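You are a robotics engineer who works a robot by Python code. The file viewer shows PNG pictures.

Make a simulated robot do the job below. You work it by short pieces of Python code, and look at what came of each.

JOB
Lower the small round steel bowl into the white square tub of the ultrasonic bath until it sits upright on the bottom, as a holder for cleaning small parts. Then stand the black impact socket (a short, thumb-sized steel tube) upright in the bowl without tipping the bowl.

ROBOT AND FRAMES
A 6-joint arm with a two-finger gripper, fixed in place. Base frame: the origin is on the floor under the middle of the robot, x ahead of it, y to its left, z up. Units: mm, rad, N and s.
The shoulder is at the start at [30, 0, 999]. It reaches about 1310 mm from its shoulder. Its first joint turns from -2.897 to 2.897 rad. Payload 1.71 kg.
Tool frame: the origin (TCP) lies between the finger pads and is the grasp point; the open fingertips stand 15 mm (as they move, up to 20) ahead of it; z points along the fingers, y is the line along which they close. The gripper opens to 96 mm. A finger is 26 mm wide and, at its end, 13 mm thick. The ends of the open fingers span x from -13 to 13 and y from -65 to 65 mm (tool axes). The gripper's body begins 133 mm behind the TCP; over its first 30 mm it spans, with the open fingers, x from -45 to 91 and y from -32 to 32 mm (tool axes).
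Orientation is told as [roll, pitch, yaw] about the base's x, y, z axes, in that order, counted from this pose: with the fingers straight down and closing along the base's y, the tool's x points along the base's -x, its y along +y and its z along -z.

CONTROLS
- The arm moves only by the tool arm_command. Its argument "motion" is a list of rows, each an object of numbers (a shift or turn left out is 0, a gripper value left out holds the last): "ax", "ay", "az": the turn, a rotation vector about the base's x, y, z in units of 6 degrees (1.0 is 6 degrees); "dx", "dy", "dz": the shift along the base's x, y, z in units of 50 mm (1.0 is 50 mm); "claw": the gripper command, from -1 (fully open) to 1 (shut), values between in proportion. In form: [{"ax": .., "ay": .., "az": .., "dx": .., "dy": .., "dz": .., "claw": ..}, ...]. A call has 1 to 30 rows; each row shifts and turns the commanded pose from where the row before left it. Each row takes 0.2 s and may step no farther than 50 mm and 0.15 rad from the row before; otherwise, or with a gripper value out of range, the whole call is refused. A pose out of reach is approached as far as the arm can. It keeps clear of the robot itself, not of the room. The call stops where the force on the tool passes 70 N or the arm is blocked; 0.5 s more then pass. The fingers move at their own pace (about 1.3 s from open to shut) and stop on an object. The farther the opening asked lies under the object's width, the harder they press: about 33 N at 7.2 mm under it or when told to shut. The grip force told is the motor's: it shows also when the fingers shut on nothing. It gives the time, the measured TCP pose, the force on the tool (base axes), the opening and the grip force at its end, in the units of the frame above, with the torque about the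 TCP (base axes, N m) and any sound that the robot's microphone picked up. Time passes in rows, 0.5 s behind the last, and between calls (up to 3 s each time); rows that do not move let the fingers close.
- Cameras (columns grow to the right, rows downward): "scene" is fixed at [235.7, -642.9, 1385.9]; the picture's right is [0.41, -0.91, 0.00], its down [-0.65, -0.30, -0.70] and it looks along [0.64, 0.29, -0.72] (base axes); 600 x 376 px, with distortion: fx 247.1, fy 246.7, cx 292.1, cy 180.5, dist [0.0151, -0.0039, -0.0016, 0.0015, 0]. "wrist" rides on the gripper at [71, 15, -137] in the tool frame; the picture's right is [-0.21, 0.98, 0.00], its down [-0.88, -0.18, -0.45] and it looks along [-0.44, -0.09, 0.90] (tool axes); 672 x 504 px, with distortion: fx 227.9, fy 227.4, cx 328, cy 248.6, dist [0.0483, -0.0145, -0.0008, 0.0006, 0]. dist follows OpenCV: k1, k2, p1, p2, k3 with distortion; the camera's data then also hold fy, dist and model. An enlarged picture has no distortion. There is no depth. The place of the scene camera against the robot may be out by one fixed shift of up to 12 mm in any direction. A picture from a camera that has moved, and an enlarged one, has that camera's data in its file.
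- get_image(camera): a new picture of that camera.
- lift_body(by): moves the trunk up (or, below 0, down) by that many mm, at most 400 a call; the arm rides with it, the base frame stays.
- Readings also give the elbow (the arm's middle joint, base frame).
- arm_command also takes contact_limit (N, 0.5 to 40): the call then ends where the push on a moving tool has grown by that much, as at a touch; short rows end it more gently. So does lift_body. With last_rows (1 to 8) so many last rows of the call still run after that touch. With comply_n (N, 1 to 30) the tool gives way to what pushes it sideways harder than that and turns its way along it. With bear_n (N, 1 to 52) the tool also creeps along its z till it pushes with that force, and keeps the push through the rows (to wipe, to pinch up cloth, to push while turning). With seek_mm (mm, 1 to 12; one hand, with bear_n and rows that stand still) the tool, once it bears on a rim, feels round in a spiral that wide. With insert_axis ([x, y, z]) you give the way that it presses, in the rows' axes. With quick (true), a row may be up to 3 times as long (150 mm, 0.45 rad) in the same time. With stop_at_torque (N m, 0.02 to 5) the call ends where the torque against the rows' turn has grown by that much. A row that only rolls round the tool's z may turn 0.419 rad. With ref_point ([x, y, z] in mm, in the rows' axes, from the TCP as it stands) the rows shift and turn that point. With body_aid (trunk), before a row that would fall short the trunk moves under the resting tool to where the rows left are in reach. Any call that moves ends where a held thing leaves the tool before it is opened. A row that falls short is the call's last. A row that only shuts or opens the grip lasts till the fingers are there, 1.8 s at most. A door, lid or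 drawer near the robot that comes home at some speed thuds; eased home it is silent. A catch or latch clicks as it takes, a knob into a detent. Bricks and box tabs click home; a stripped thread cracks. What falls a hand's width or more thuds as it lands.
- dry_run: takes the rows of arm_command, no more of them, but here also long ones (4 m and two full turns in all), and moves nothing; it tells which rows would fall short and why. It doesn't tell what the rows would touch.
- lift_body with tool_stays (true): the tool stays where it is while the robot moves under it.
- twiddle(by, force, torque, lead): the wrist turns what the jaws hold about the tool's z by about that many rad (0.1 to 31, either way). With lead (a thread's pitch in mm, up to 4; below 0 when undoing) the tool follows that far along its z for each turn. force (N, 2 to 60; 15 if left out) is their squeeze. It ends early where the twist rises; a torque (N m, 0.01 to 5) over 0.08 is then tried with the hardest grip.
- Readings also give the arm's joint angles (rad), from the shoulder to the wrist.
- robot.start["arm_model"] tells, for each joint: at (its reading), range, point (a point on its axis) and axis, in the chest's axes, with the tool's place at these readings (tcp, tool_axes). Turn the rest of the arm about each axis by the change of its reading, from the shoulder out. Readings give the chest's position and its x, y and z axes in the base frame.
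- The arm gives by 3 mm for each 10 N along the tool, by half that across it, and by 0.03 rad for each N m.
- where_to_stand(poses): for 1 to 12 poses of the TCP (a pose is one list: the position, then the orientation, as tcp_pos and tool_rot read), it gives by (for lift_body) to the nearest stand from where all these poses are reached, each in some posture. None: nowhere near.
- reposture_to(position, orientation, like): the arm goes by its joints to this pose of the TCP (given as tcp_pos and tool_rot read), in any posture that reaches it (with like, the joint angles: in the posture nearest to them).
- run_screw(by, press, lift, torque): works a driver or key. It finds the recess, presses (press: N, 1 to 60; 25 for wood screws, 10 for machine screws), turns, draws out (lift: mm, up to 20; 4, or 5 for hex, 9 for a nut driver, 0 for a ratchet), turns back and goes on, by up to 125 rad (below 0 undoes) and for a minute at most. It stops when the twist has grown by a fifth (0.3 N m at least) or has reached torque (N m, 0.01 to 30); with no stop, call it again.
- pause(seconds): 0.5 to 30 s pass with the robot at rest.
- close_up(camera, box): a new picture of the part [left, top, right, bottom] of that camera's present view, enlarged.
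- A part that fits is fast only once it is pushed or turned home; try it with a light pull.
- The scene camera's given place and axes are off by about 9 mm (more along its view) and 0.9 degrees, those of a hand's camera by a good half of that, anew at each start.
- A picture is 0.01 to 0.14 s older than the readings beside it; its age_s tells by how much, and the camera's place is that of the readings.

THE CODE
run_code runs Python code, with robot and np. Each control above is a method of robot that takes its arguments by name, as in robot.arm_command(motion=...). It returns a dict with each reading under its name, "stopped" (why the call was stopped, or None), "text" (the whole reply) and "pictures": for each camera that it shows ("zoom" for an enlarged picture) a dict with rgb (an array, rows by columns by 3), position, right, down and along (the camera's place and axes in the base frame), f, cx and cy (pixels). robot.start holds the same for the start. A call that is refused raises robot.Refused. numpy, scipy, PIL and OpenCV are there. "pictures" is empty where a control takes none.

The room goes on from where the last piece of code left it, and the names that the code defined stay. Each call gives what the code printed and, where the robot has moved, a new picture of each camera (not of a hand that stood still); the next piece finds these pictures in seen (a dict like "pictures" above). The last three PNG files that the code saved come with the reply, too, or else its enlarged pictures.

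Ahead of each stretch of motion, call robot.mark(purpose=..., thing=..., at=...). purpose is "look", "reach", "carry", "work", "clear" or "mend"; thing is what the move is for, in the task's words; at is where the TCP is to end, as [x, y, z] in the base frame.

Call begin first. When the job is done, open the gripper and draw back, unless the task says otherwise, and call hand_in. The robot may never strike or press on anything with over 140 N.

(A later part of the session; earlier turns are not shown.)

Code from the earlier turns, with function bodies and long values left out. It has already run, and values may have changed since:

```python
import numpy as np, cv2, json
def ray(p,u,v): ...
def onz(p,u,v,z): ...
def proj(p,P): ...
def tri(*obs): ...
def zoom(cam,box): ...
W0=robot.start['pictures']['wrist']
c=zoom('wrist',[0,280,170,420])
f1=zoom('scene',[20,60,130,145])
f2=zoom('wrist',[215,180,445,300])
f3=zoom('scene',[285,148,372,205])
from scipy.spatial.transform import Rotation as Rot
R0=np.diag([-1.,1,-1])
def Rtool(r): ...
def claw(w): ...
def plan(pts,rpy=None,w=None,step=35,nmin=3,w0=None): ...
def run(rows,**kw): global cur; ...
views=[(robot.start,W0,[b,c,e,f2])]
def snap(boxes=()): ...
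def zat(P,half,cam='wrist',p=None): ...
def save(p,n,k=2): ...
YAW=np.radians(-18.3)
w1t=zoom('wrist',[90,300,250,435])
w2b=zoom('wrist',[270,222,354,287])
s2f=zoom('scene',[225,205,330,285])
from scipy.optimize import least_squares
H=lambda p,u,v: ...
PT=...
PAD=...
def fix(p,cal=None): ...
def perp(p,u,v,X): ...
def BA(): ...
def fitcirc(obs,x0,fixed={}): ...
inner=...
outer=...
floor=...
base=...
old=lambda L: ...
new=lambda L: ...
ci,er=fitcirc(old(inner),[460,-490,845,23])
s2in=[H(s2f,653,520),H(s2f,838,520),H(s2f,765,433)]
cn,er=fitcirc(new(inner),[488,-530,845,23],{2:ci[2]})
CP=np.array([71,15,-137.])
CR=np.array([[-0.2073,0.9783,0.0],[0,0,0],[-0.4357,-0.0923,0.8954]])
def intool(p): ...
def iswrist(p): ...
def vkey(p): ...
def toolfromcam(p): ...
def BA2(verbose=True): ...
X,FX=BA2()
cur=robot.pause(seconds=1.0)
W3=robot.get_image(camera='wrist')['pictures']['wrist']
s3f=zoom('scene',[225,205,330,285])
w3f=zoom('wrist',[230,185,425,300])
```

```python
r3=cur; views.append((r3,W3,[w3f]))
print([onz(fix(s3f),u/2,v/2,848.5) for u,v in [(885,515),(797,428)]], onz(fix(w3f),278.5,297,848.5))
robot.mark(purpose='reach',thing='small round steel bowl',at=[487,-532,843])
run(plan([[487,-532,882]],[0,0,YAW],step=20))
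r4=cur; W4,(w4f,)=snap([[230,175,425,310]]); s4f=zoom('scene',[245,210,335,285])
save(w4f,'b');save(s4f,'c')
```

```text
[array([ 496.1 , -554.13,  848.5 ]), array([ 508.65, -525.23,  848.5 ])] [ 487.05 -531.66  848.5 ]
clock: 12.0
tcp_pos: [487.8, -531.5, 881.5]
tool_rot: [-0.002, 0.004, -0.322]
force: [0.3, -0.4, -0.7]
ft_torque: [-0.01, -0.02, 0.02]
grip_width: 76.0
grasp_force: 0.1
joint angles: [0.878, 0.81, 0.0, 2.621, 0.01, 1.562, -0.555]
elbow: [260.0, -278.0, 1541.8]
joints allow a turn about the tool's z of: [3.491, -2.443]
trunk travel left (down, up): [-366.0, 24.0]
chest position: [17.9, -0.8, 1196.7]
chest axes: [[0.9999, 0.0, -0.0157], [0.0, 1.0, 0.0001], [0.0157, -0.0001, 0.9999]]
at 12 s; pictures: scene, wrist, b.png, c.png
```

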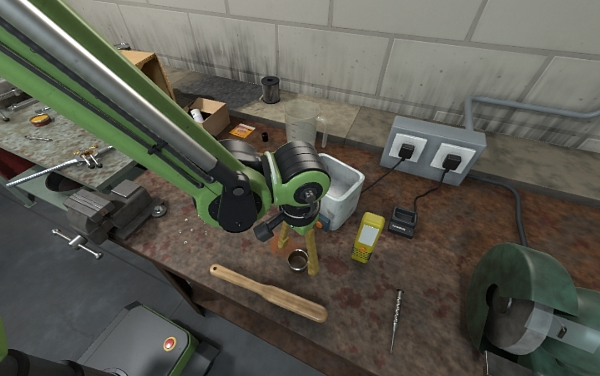

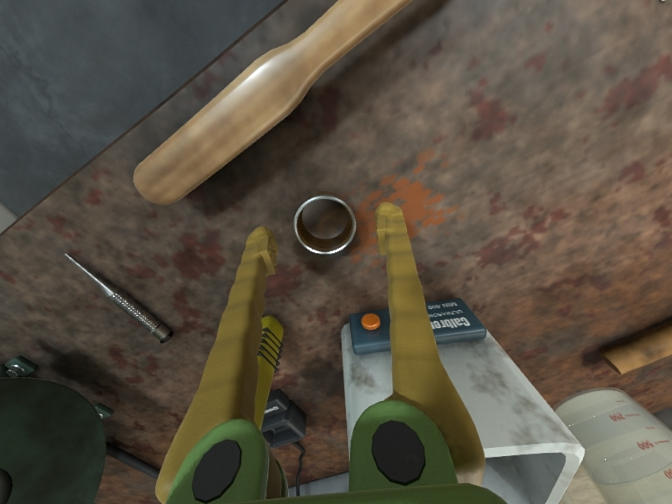

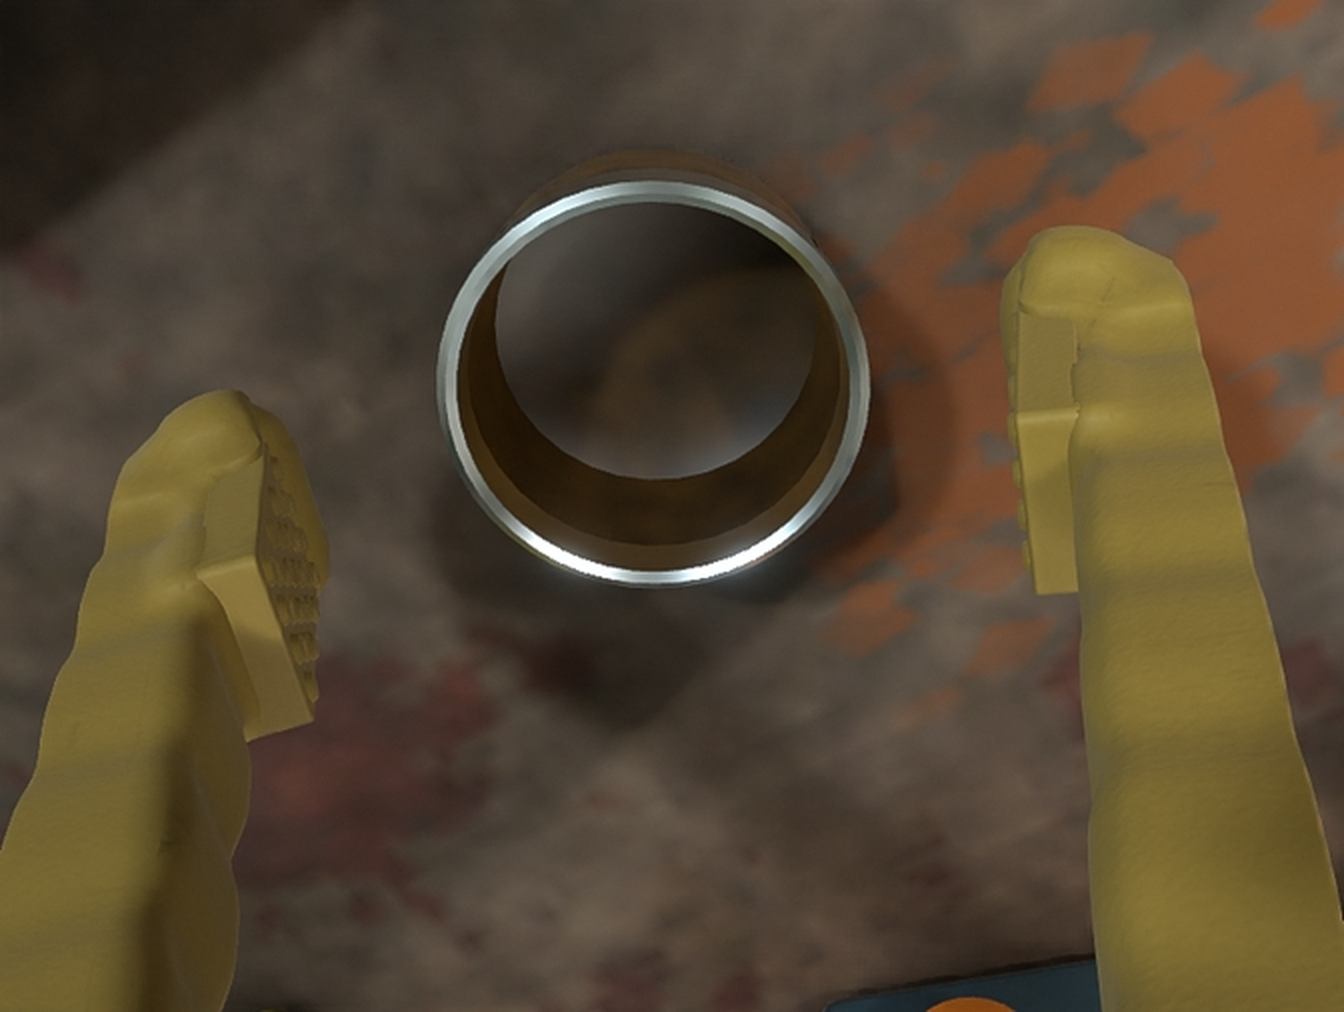

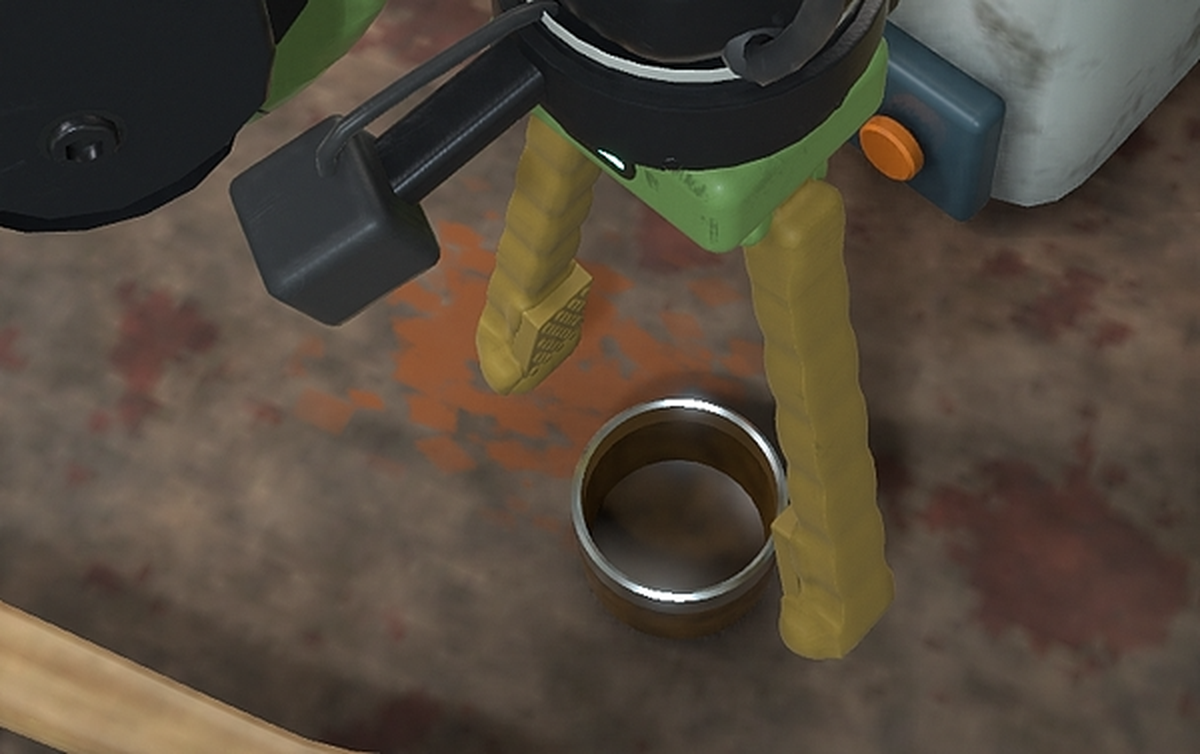

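```python
in4=[H(w4f,*q) for q in [(458,378),(850,385),(652,202),(655,572)]]; ins4=[H(s4f,*q) for q in [(583,500),(683,407),(678,591)]]
print(fitcirc(in4+ins4,[488,-530,845,23]),fitcirc(in4,[488,-530,845,23],{2:848.5}),fitcirc(ins4,[488,-530,845,23],{2:848.5}))
fl4=[H(w4f,*q) for q in [(495,320),(658,479),(815,325)]]+[H(s4f,680,460)]
c4,_=fitcirc(in4+ins4,[488,-530,845,23])
print('floor',fitcirc(fl4,[488,-530,825,20],{0:c4[0],1:c4[1]}))
assert np.linalg.norm(c4[:2]-[487,-532])<4
run(plan([[c4[0],c4[1],842]],step=12),contact_limit=8)
r5=cur; W5,(w5f,)=snap([[230,175,425,310]]); s5f=zoom('scene',[245,210,335,285])
save(w5f,'b');save(s5f,'c')
```

```text
(array([ 489.72, -532.32,  843.74,   22.93]), np.float64(0.33)) (array([ 488.1 , -531.23,  848.5 ,   22.46]), np.float64(0.07)) (array([ 487.54, -533.24,  848.5 ,   22.53]), np.float64(0.0))
floor (array([ 489.72, -532.32,  820.82,   20.86]), np.float64(0.18))
clock: 14.5
tcp_pos: [490.1, -533.9, 845.0]
tool_rot: [-0.001, 0.002, -0.322]
force: [-1.0, 0.2, 0.6]
ft_torque: [0.02, -0.01, 0.0]
grip_width: 76.0
grasp_force: 0.0
joint angles: [0.878, 0.876, 0.0, 2.669, 0.01, 1.562, -0.555]
elbow: [274.6, -295.7, 1515.6]
joints allow a turn about the tool's z of: [3.491, -2.443]
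trunk travel left (down, up): [-364.0, 26.0]
chest position: [17.9, -0.8, 1196.7]
chest axes: [[0.9999, 0.0, -0.0157], [0.0, 1.0, 0.0001], [0.0157, -0.0001, 0.9999]]
stopped in row 6: the force on the tool changed by as much as was asked; the commanded pose now lies on the row's line, as far along as the tool got
at 15 s; pictures: scene, wrist, b.png, c.png
```

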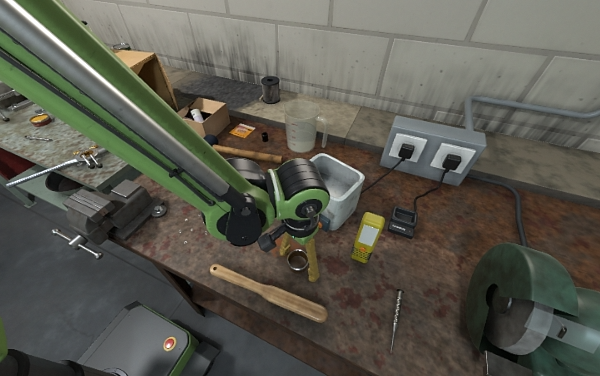

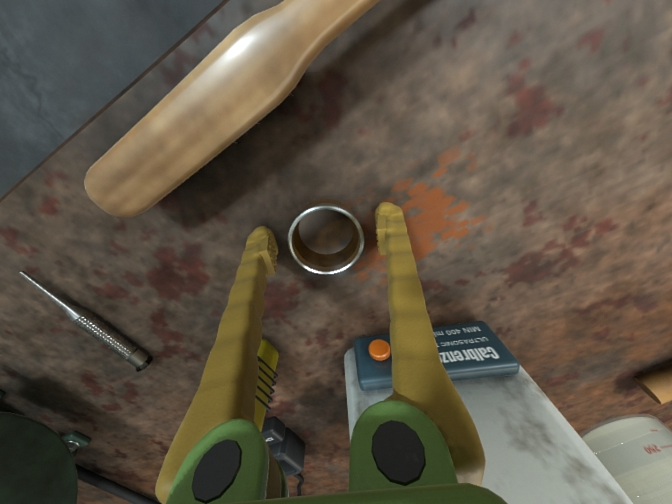

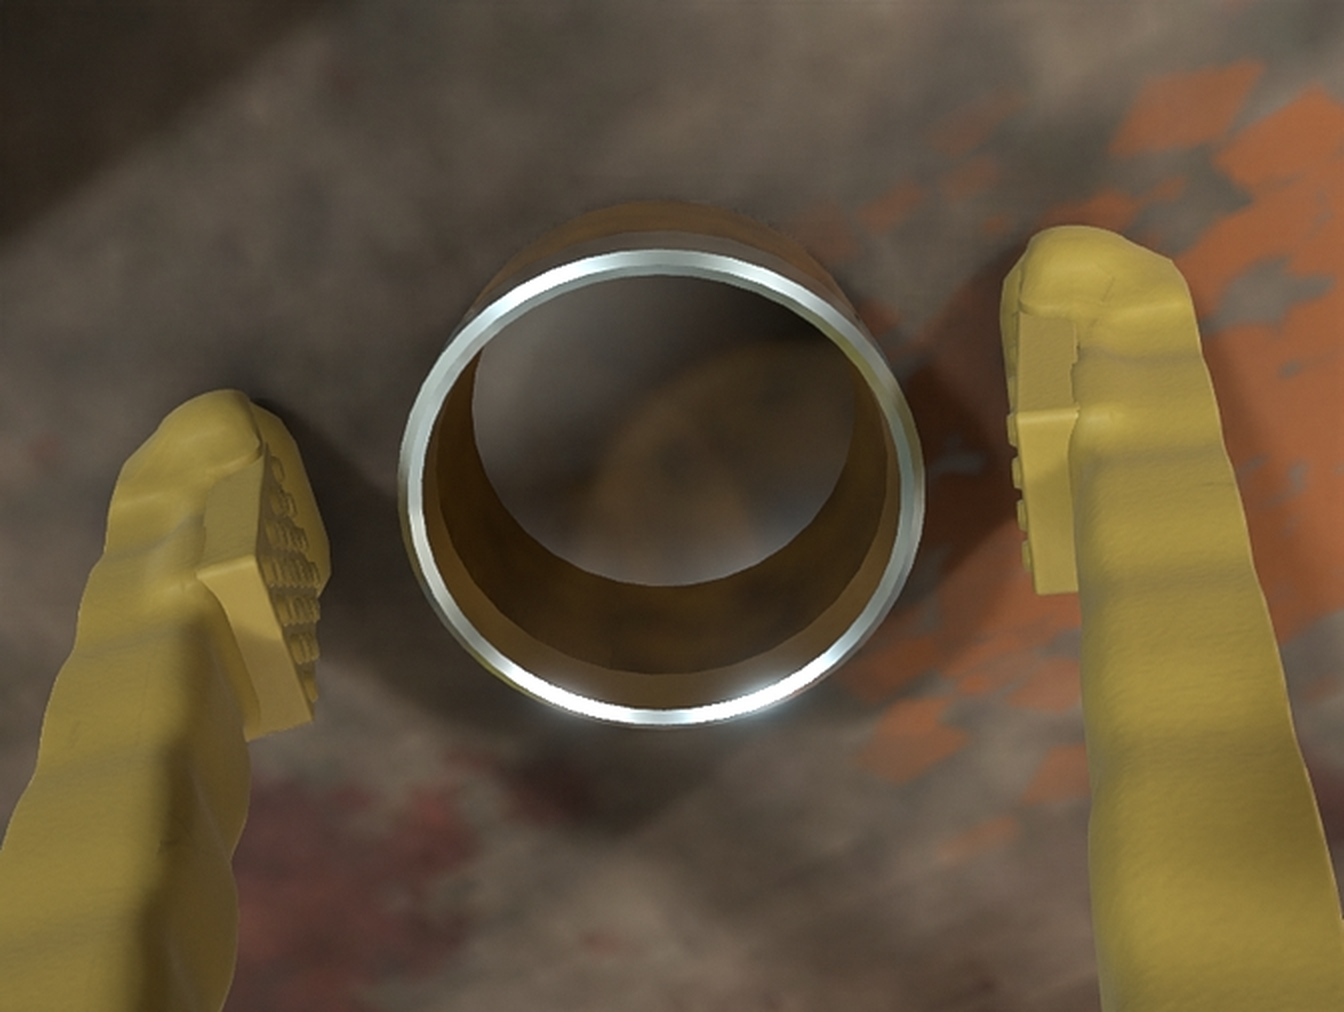

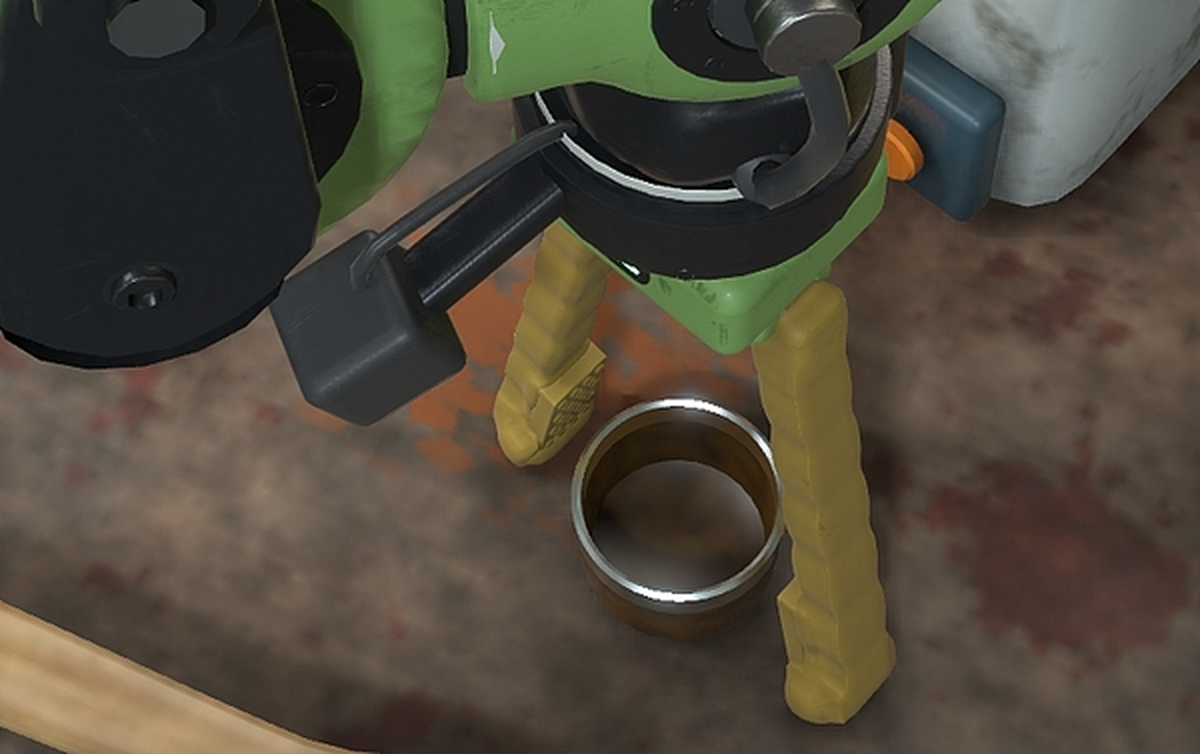

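```python
in5=[H(w5f,*q) for q in [(423,485),(901,490),(660,274),(662,709)]]
print(fitcirc(in5,[488,-530,845,23]),fitcirc(in5,[488,-530,845,23],{3:22.55}),fitcirc(in5+ins4,[488,-530,845,23]))
for v in views: print(v[0]['tcp_pos'],toolfromcam(v[1])[0],Rot.from_matrix(toolfromcam(v[1])[1]@R0).as_euler('xyz')*1000)
def ony(p,u,v,wp,y):
    t,R=toolfromcam(wp); o,dv=ray(fix(p),u,v); o=R.T@(o-t); dv=R.T@dv
    return o+dv*(y-o[1])/dv[1]
def onx(p,u,v,wp,x):
    t,R=toolfromcam(wp); o,dv=ray(fix(p),u,v); o=R.T@(o-t); dv=R.T@dv
    return o+dv*(x-o[0])/dv[0]
print('upper',ony(f1,517/2,487/2,W0,41.6),'lower',ony(f1,560/2,569/2,W0,48),'tip',ony(f1,595/2,578/2,W0,52),ony(f1,855/2,667/2,W0,-60))
print('upper',onx(w5f,1018/2,418/2,W5,8.7),'lower',onx(w5f,1020/2,313/2,W5,8.7),onx(w5f,262/2,455/2,W5,8.7))
```

```text
(array([ 433.3 , -498.49,  983.25,    0.  ]), np.float64(0.0)) (array([ 487.44, -531.66,  847.8 ,   22.55]), np.float64(0.03)) (array([ 488.67, -532.39,  845.39,   22.78]), np.float64(0.5))
[519.0, 76.7, 1038.7] [ 517.86   76.85 1038.41] [ 0.44  2.55 -0.21]
[489.6, -215.5, 1015.9] [ 489.6  -214.36 1015.64] [  -1.1    -4.57 -159.86]
[455.9, -495.6, 915.0] [ 455.44 -496.84  915.77] [   0.48    0.2  -312.8 ]
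[455.9, -495.4, 915.2] [ 455.51 -496.75  915.89] [  -0.35    0.16 -312.74]
[487.8, -531.5, 881.5] [ 488.07 -531.17  881.11] [  -0.84    2.75 -323.43]
[490.1, -533.9, 845.0] [ 488.74 -533.86  846.26] [  -0.82    3.33 -322.06]
upper [  8.63  41.6  -12.66] lower [10.11 48.   15.43] tip [ 2.4 52.  24.2] [  1.51 -60.    24.54]
upper [  8.7   34.1  -11.77] lower [ 8.7  39.1  13.22] [  8.7  -39.37  13.99]
at 15 s; pictures: none, as the robot has not moved
```

```python
robot.mark(purpose='reach',thing='small round steel bowl',at=[489,-532,849])
run([dict(dx=-0.8/50,dy=1.8/50,dz=3.8/50,claw=claw(66)),dict(claw=claw(44)),dict()])
r6=cur; W6,(w6f,)=snap([[230,175,425,310]]); s6f=zoom('scene',[245,210,335,285])
save(w6f,'b');save(s6f,'c')
# tub rim from the calibrated scene and wrist pictures
rim_s=[H(f3,*q) for q in [(300,418),(450,515),(620,629)]],[H(f3,*q) for q in [(820,597),(900,518),(980,440)]],[H(f3,*q) for q in [(620,134),(780,221),(940,310)]],[H(f3,*q) for q in [(270,272),(360,202),(450,133)]]
rim_w=[(w1t,250,294),(w1t,400,292)],[(w1t,170,360),(w1t,210,418)],[(w1t,290,456),(w1t,350,456)],[(c,45,367),(c,85,420)]
def tubres(x):
    cx,cy,z,yaw,hx,hy=x; R=Rot.from_euler('z',yaw).as_matrix(); out=[]
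    for k in range(4):
        for p,u,v in rim_s[k]+rim_w[k]:
            q=R.T@(onz(fix(p),u,v,z)-[cx,cy,z]); out.append([q[0]+hx,q[1]+hy,q[0]-hx,q[1]-hy][k])
    return out
s=least_squares(tubres,[700,-535,935,YAW,50,65]);print(s.x,np.degrees(s.x[3]),s.fun); TUB=s.x
Rt=Rot.from_euler('z',TUB[3]).as_matrix()
for z in (850,860,870,880): print(z,[Rt.T@(onz(fix(f3),u/2,v/2,z)-TUB[:3]) for u,v in [(660,398),(800,480),(400,375)]])
```

```text
clock: 16.0
tcp_pos: [489.9, -531.7, 848.8]
tool_rot: [-0.002, 0.004, -0.322]
force: [0.5, -0.1, -0.2]
mean force: [-0.3, 0.05, -0.15]
ft_torque: [-0.02, -0.02, 0.03]
grip_width: 50.8
grasp_force: 22.1
joint angles: [0.874, 0.869, 0.0, 2.667, 0.009, 1.564, -0.552]
elbow: [274.8, -292.1, 1518.9]
joints allow a turn about the tool's z of: [3.491, -2.443]
trunk travel left (down, up): [-364.0, 26.0]
chest position: [17.9, -0.9, 1196.7]
chest axes: [[0.9999, 0.0, -0.0157], [0.0, 1.0, 0.0001], [0.0157, -0.0001, 0.9999]]
[ 684.86 -533.    945.43   -0.33   53.89   64.33] -18.65334937542804 [ 0.06 -0.12 -1.08  0.24  0.91 -0.2   0.11  0.29  0.13 -0.33 -0.99 -0.7
 -0.91  0.89  1.71 -0.74 -0.4  -0.24  0.95  0.43]
850 [array([ 80.69,  35.04, -95.43]), array([ 81.02,  -3.58, -95.43]), array([ 45.79,  83.78, -95.43])]
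860 [array([ 71.86,  29.92, -85.43]), array([ 72.19,  -7.97, -85.43]), array([ 37.62,  77.75, -85.43])]
870 [array([ 63.04,  24.81, -75.43]), array([ 63.36, -12.36, -75.43]), array([ 29.44,  71.72, -75.43])]
880 [array([ 54.21,  19.7 , -65.43]), array([ 54.52, -16.75, -65.43]), array([ 21.27,  65.7 , -65.43])]
at 16 s; pictures: scene, wrist, b.png, c.png
```

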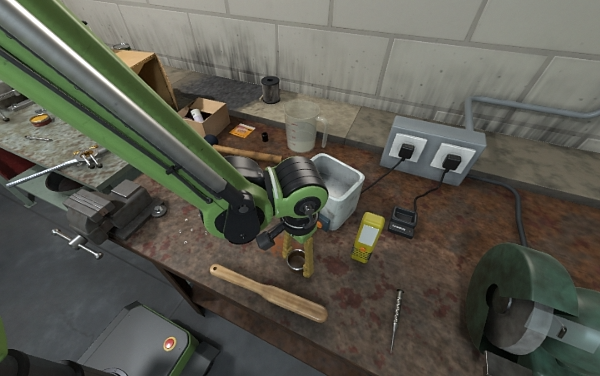

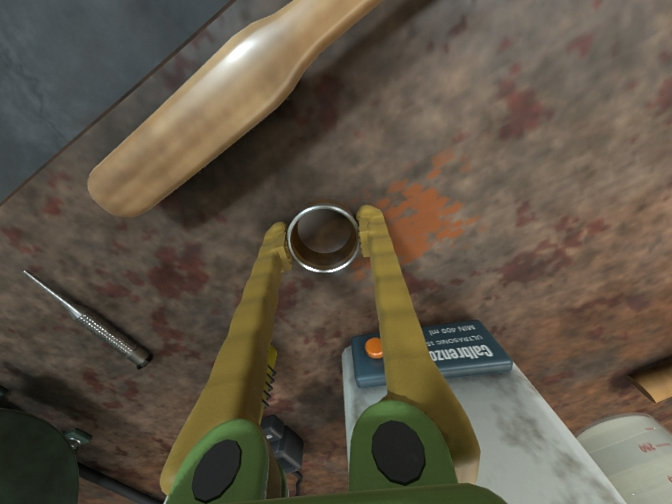

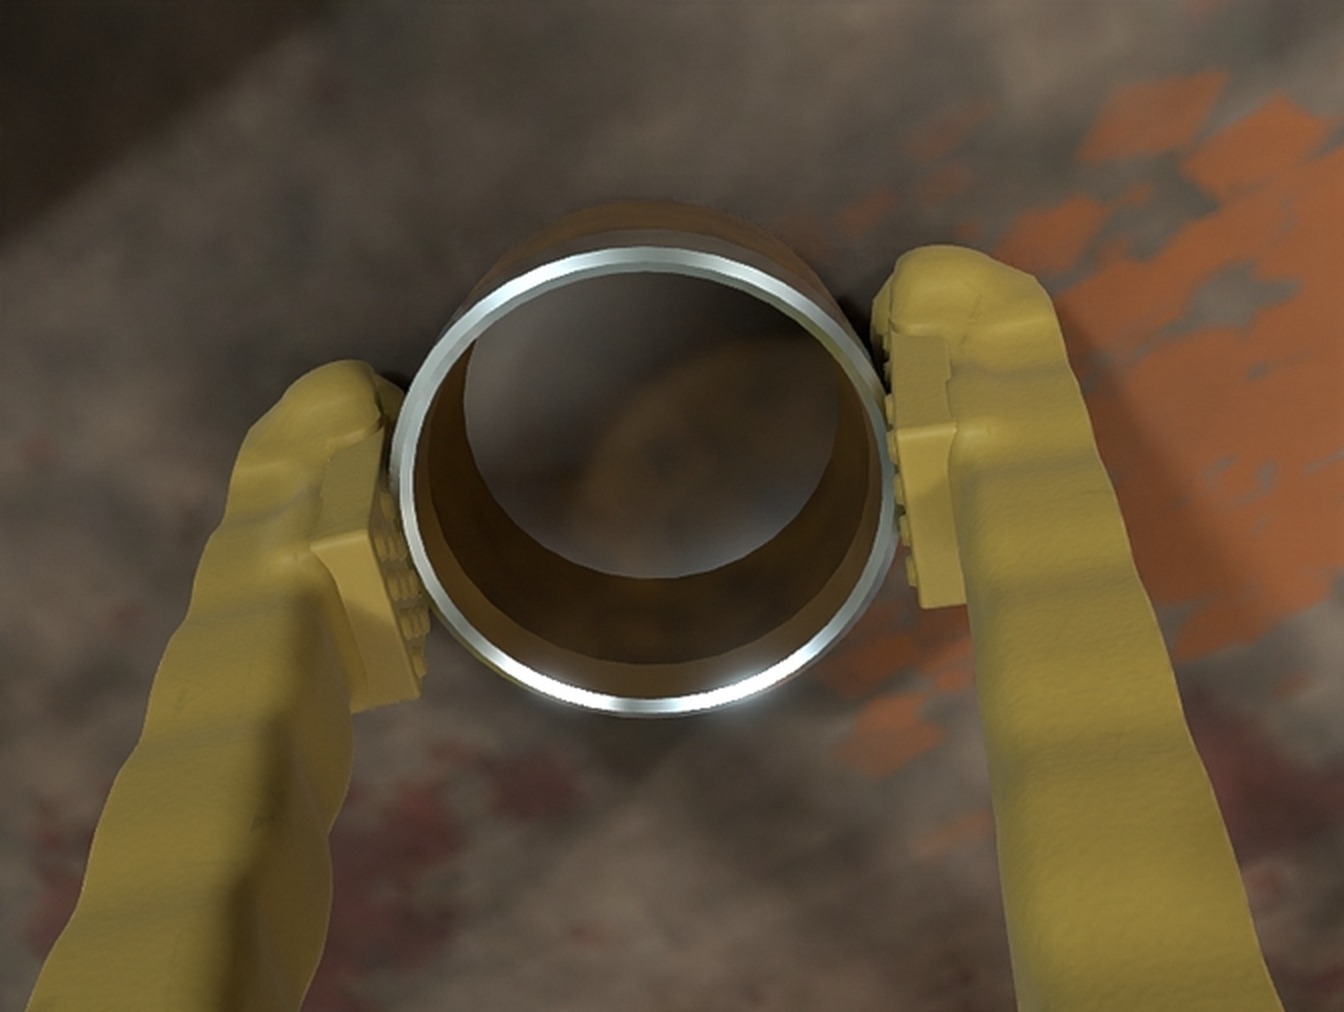

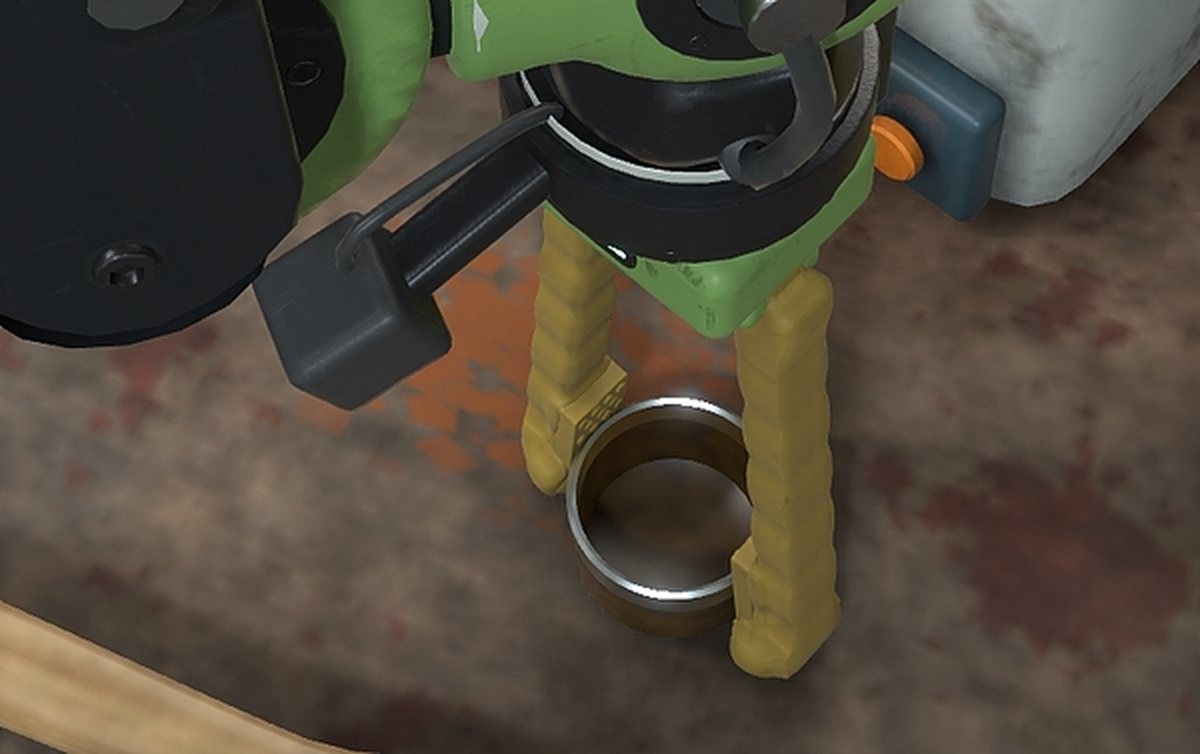

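```python
rows=plan([[492,-532,890],[512,-532,965],[570,-532,1002],[685,-533,1000]],[-0.002,0.003,-0.324],step=30)
dr=robot.dry_run(motion=rows)['text'];print(dr)
assert 'every row' in dr
robot.mark(purpose='carry',thing='small round steel bowl',at=[685,-533,914])
run(rows)
r7=cur; W7,(w7f,w7t)=snap([[230,175,425,310],[215,130,440,310]]); s7f=zoom('scene',[270,120,400,215])
save(w7t,'b');save(s7f,'c')
```

```text
every row is in reach
clock: 19.0
tcp_pos: [684.3, -533.4, 1000.4]
tool_rot: [0.003, 0.006, -0.323]
force: [-0.8, 0.4, -1.6]
ft_torque: [0.02, -0.03, -0.03]
grip_width: 50.8
grasp_force: 20.4
joint angles: [0.7, 0.812, 0.0, 2.217, 0.01, 1.564, -0.375]
elbow: [310.5, -231.5, 1540.3]
joints allow a turn about the tool's z of: [3.316, -2.618]
trunk travel left (down, up): [-364.0, 26.0]
chest position: [18.1, -0.8, 1196.7]
chest axes: [[0.9999, 0.0, -0.0159], [0.0, 1.0, 0.0001], [0.0159, -0.0001, 0.9999]]
at 19 s; pictures: scene, wrist, b.png, c.png
```

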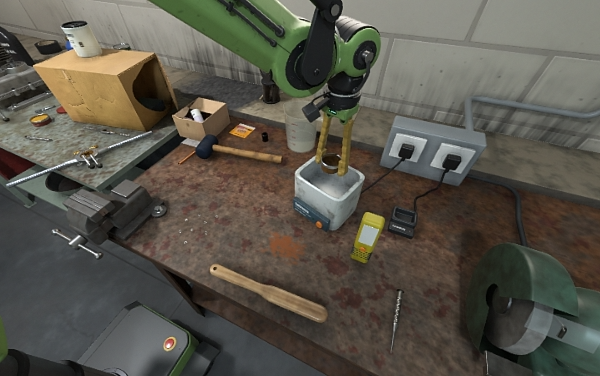

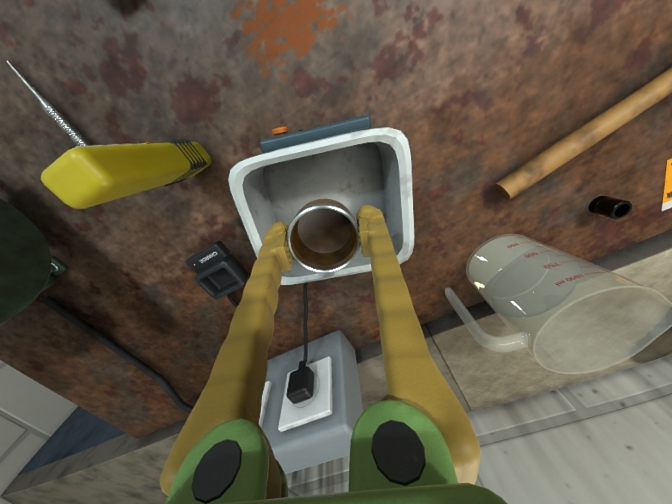

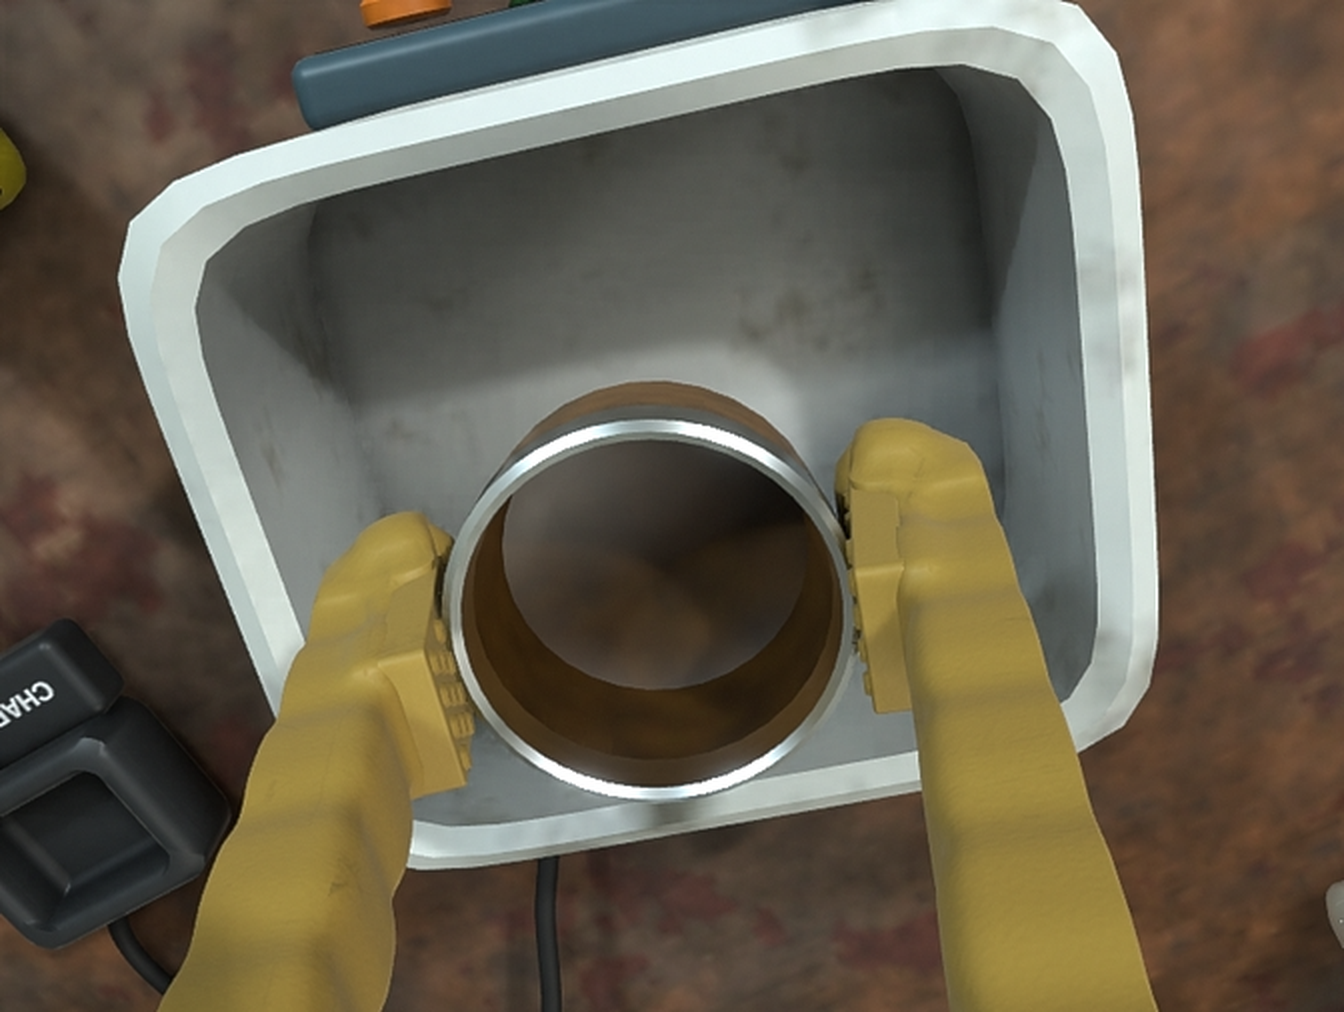

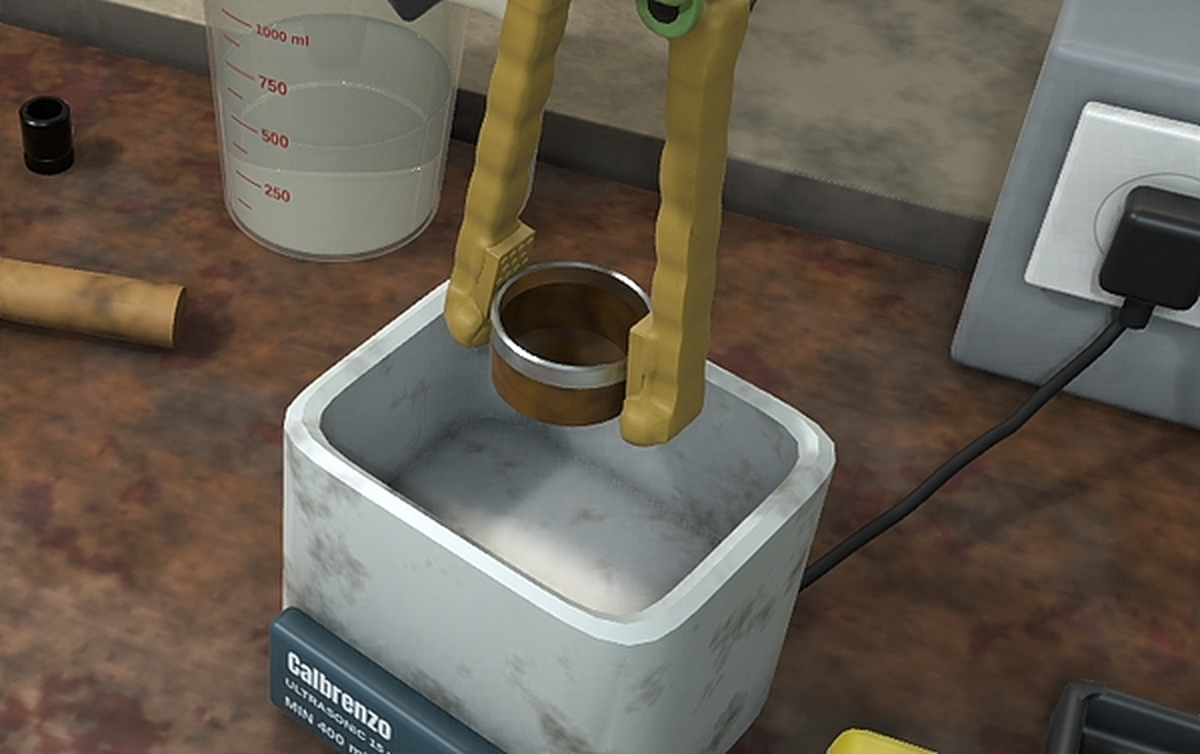

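```python
rim_w=[H(w7t,450,164),H(w7t,800,86)],[H(w7t,225,410),H(w7t,285,595)],[H(w7t,560,813),H(w7t,880,759)],[H(w7t,1077,270),H(w7t,1097,570)]
s=least_squares(tubres,[700,-535,935,YAW,50,65]);print(s.x,np.degrees(s.x[3]),s.fun); TUB=s.x
Rt=Rot.from_euler('z',TUB[3]).as_matrix()
for z in (870,875,880,885): print(z,[Rt.T@(onz(fix(p),u/2,v/2,z)-TUB[:3]) for p,u,v in [(f3,660,398),(w7t,998,380),(w7t,365,450)]])
w7s=zoom('wrist',[575,183,647,235]); w7j=zoom('wrist',[435,180,672,390]); views[-1][2].extend([w7s,w7j])
g=lambda p: cv2.cvtColor(p['rgb'],cv2.COLOR_RGB2GRAY)
save(np.dstack([g(w6f),g(w7f),g(w7f)]),'a'); save(w7s,'b'); save(w7j,'c',1)
```

```text
[ 686.4  -532.44  943.34   -0.33   54.09   64.63] -18.677992576174407 [ 0.58  0.41 -0.54 -0.08 -0.37 -0.11  0.21  0.4   0.29 -0.8  -0.38 -0.08
 -0.27  0.33  0.4  -0.64 -0.29 -0.12  0.34  0.72]
870 [array([ 61.75,  23.81, -73.34]), array([ 13.42,  66.94, -73.34]), array([  2.03, -67.33, -73.34])]
875 [array([ 57.34,  21.25, -68.34]), array([ 11.94,  65.94, -68.34]), array([  0.77, -65.82, -68.34])]
880 [array([ 52.92,  18.69, -63.34]), array([ 10.47,  64.94, -63.34]), array([ -0.49, -64.31, -63.34])]
885 [array([ 48.51,  16.13, -58.34]), array([  8.99,  63.95, -58.34]), array([ -1.75, -62.79, -58.34])]
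at 19 s; pictures: a.png, b.png, c.png
```

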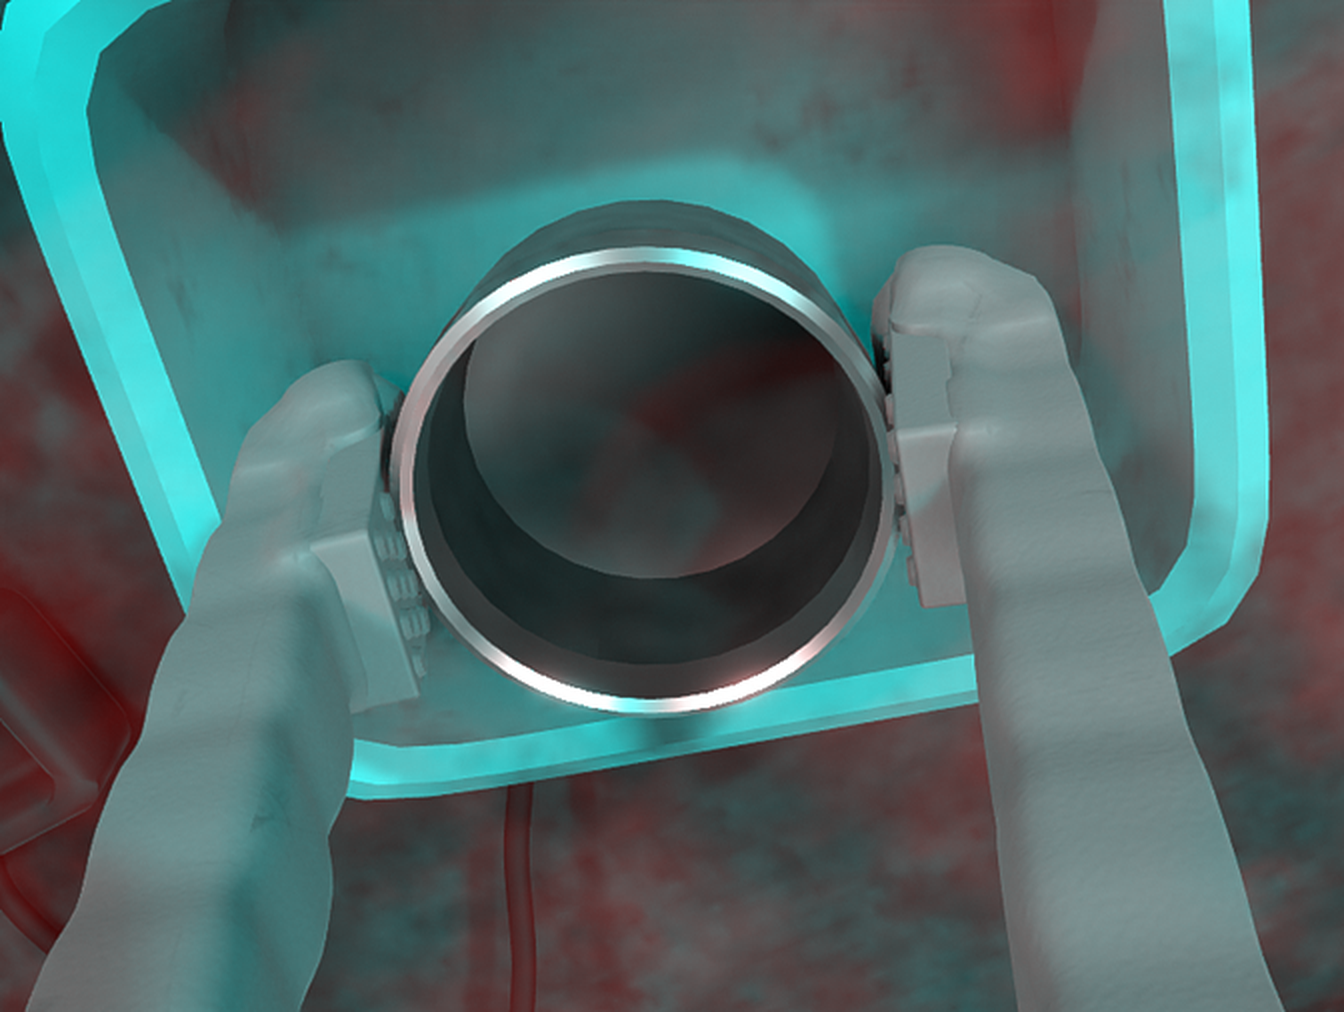

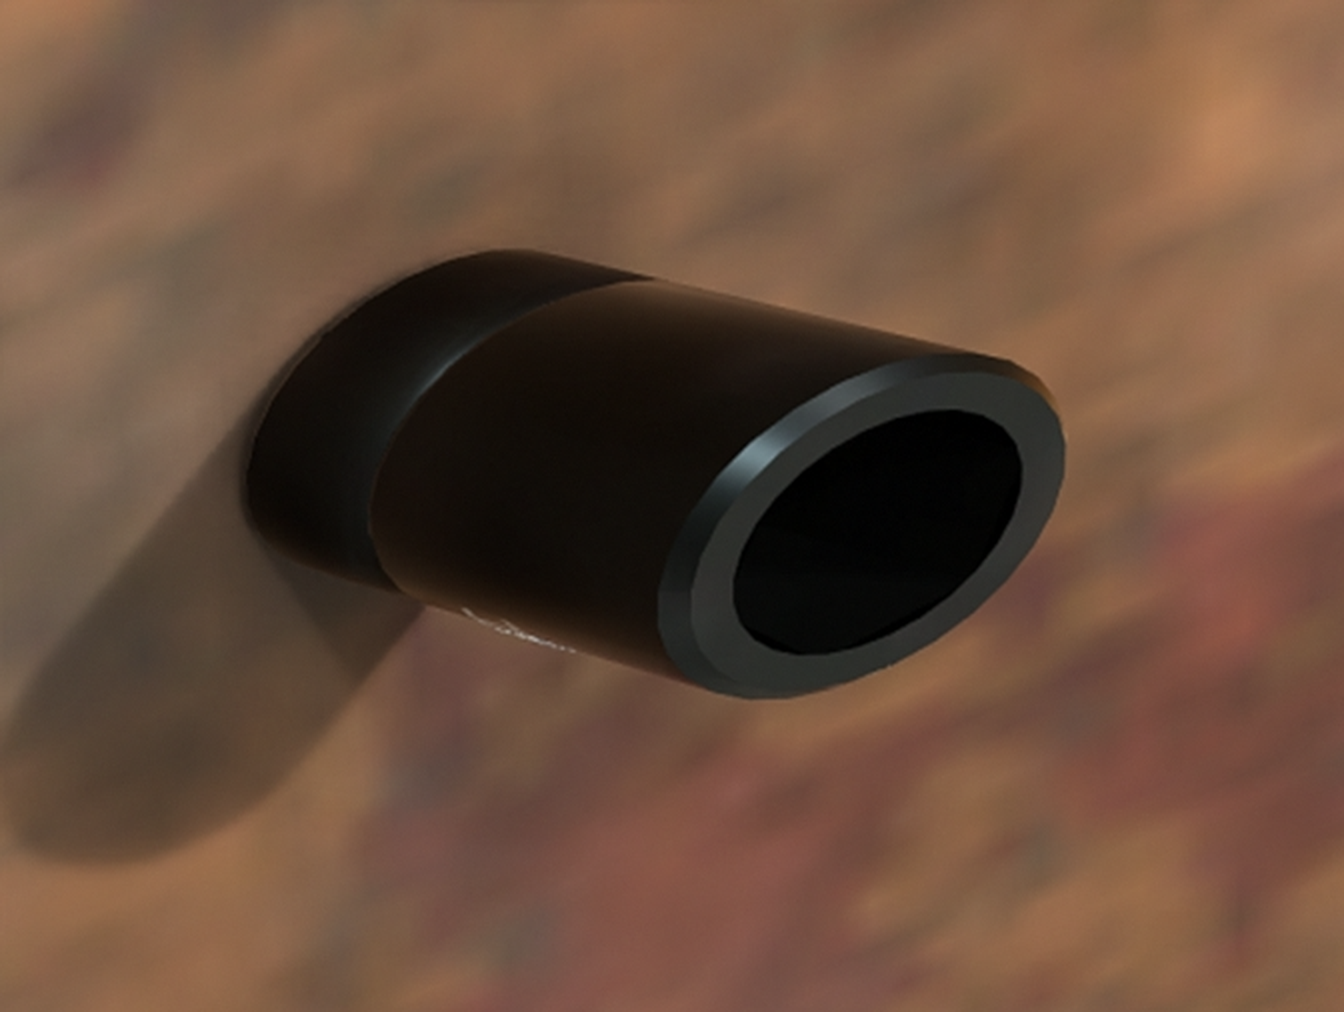

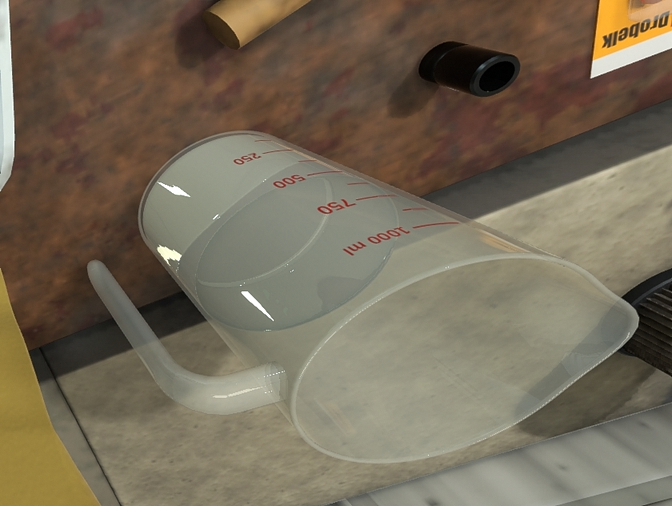

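```python
robot.mark(purpose='carry',thing='small round steel bowl',at=[686,-532.5,910])
run(plan([[686.4,-532.5,920]],[-0.001,0.003,-0.324],step=20))
run([dict(dz=-1.5/50) for _ in range(14)],contact_limit=3)
r8=cur; W8,(w8f,)=snap([[230,175,425,310]]); s8f=zoom('scene',[285,148,372,205])
save(np.dstack([g(w7f),g(w8f),g(w8f)]),'a',1);save(s8f,'c')
```

```text
clock: 20.8
tcp_pos: [687.7, -531.4, 920.5]
tool_rot: [-0.004, -0.002, -0.322]
force: [0.1, -0.3, 0.1]
ft_torque: [0.0, -0.01, 0.01]
grip_width: 50.8
grasp_force: 20.7
joint angles: [0.693, 0.916, 0.0, 2.33, 0.007, 1.557, -0.368]
elbow: [336.3, -252.2, 1502.1]
joints allow a turn about the tool's z of: [3.316, -2.618]
trunk travel left (down, up): [-364.0, 26.0]
chest position: [18.0, -0.9, 1196.7]
chest axes: [[0.9999, 0.0, -0.0158], [0.0, 1.0, 0.0002], [0.0158, -0.0002, 0.9999]]
clock: 23.0
tcp_pos: [687.1, -531.1, 908.2]
tool_rot: [-0.004, 0.0, -0.322]
force: [0.6, 0.0, 0.5]
ft_torque: [0.0, 0.04, -0.02]
grip_width: 50.8
grasp_force: 19.9
joint angles: [0.693, 0.93, 0.0, 2.346, 0.007, 1.557, -0.37]
elbow: [337.5, -255.0, 1494.5]
joints allow a turn about the tool's z of: [3.316, -2.618]
trunk travel left (down, up): [-364.0, 26.0]
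chest position: [18.0, -0.8, 1196.7]
chest axes: [[0.9999, 0.0, -0.0158], [0.0, 1.0, 0.0001], [0.0158, -0.0001, 0.9999]]
stopped in row 9: the force on the tool changed by as much as was asked; the commanded pose now lies on the row's line, as far along as the tool got
at 23 s; pictures: scene, wrist, a.png, c.png
```

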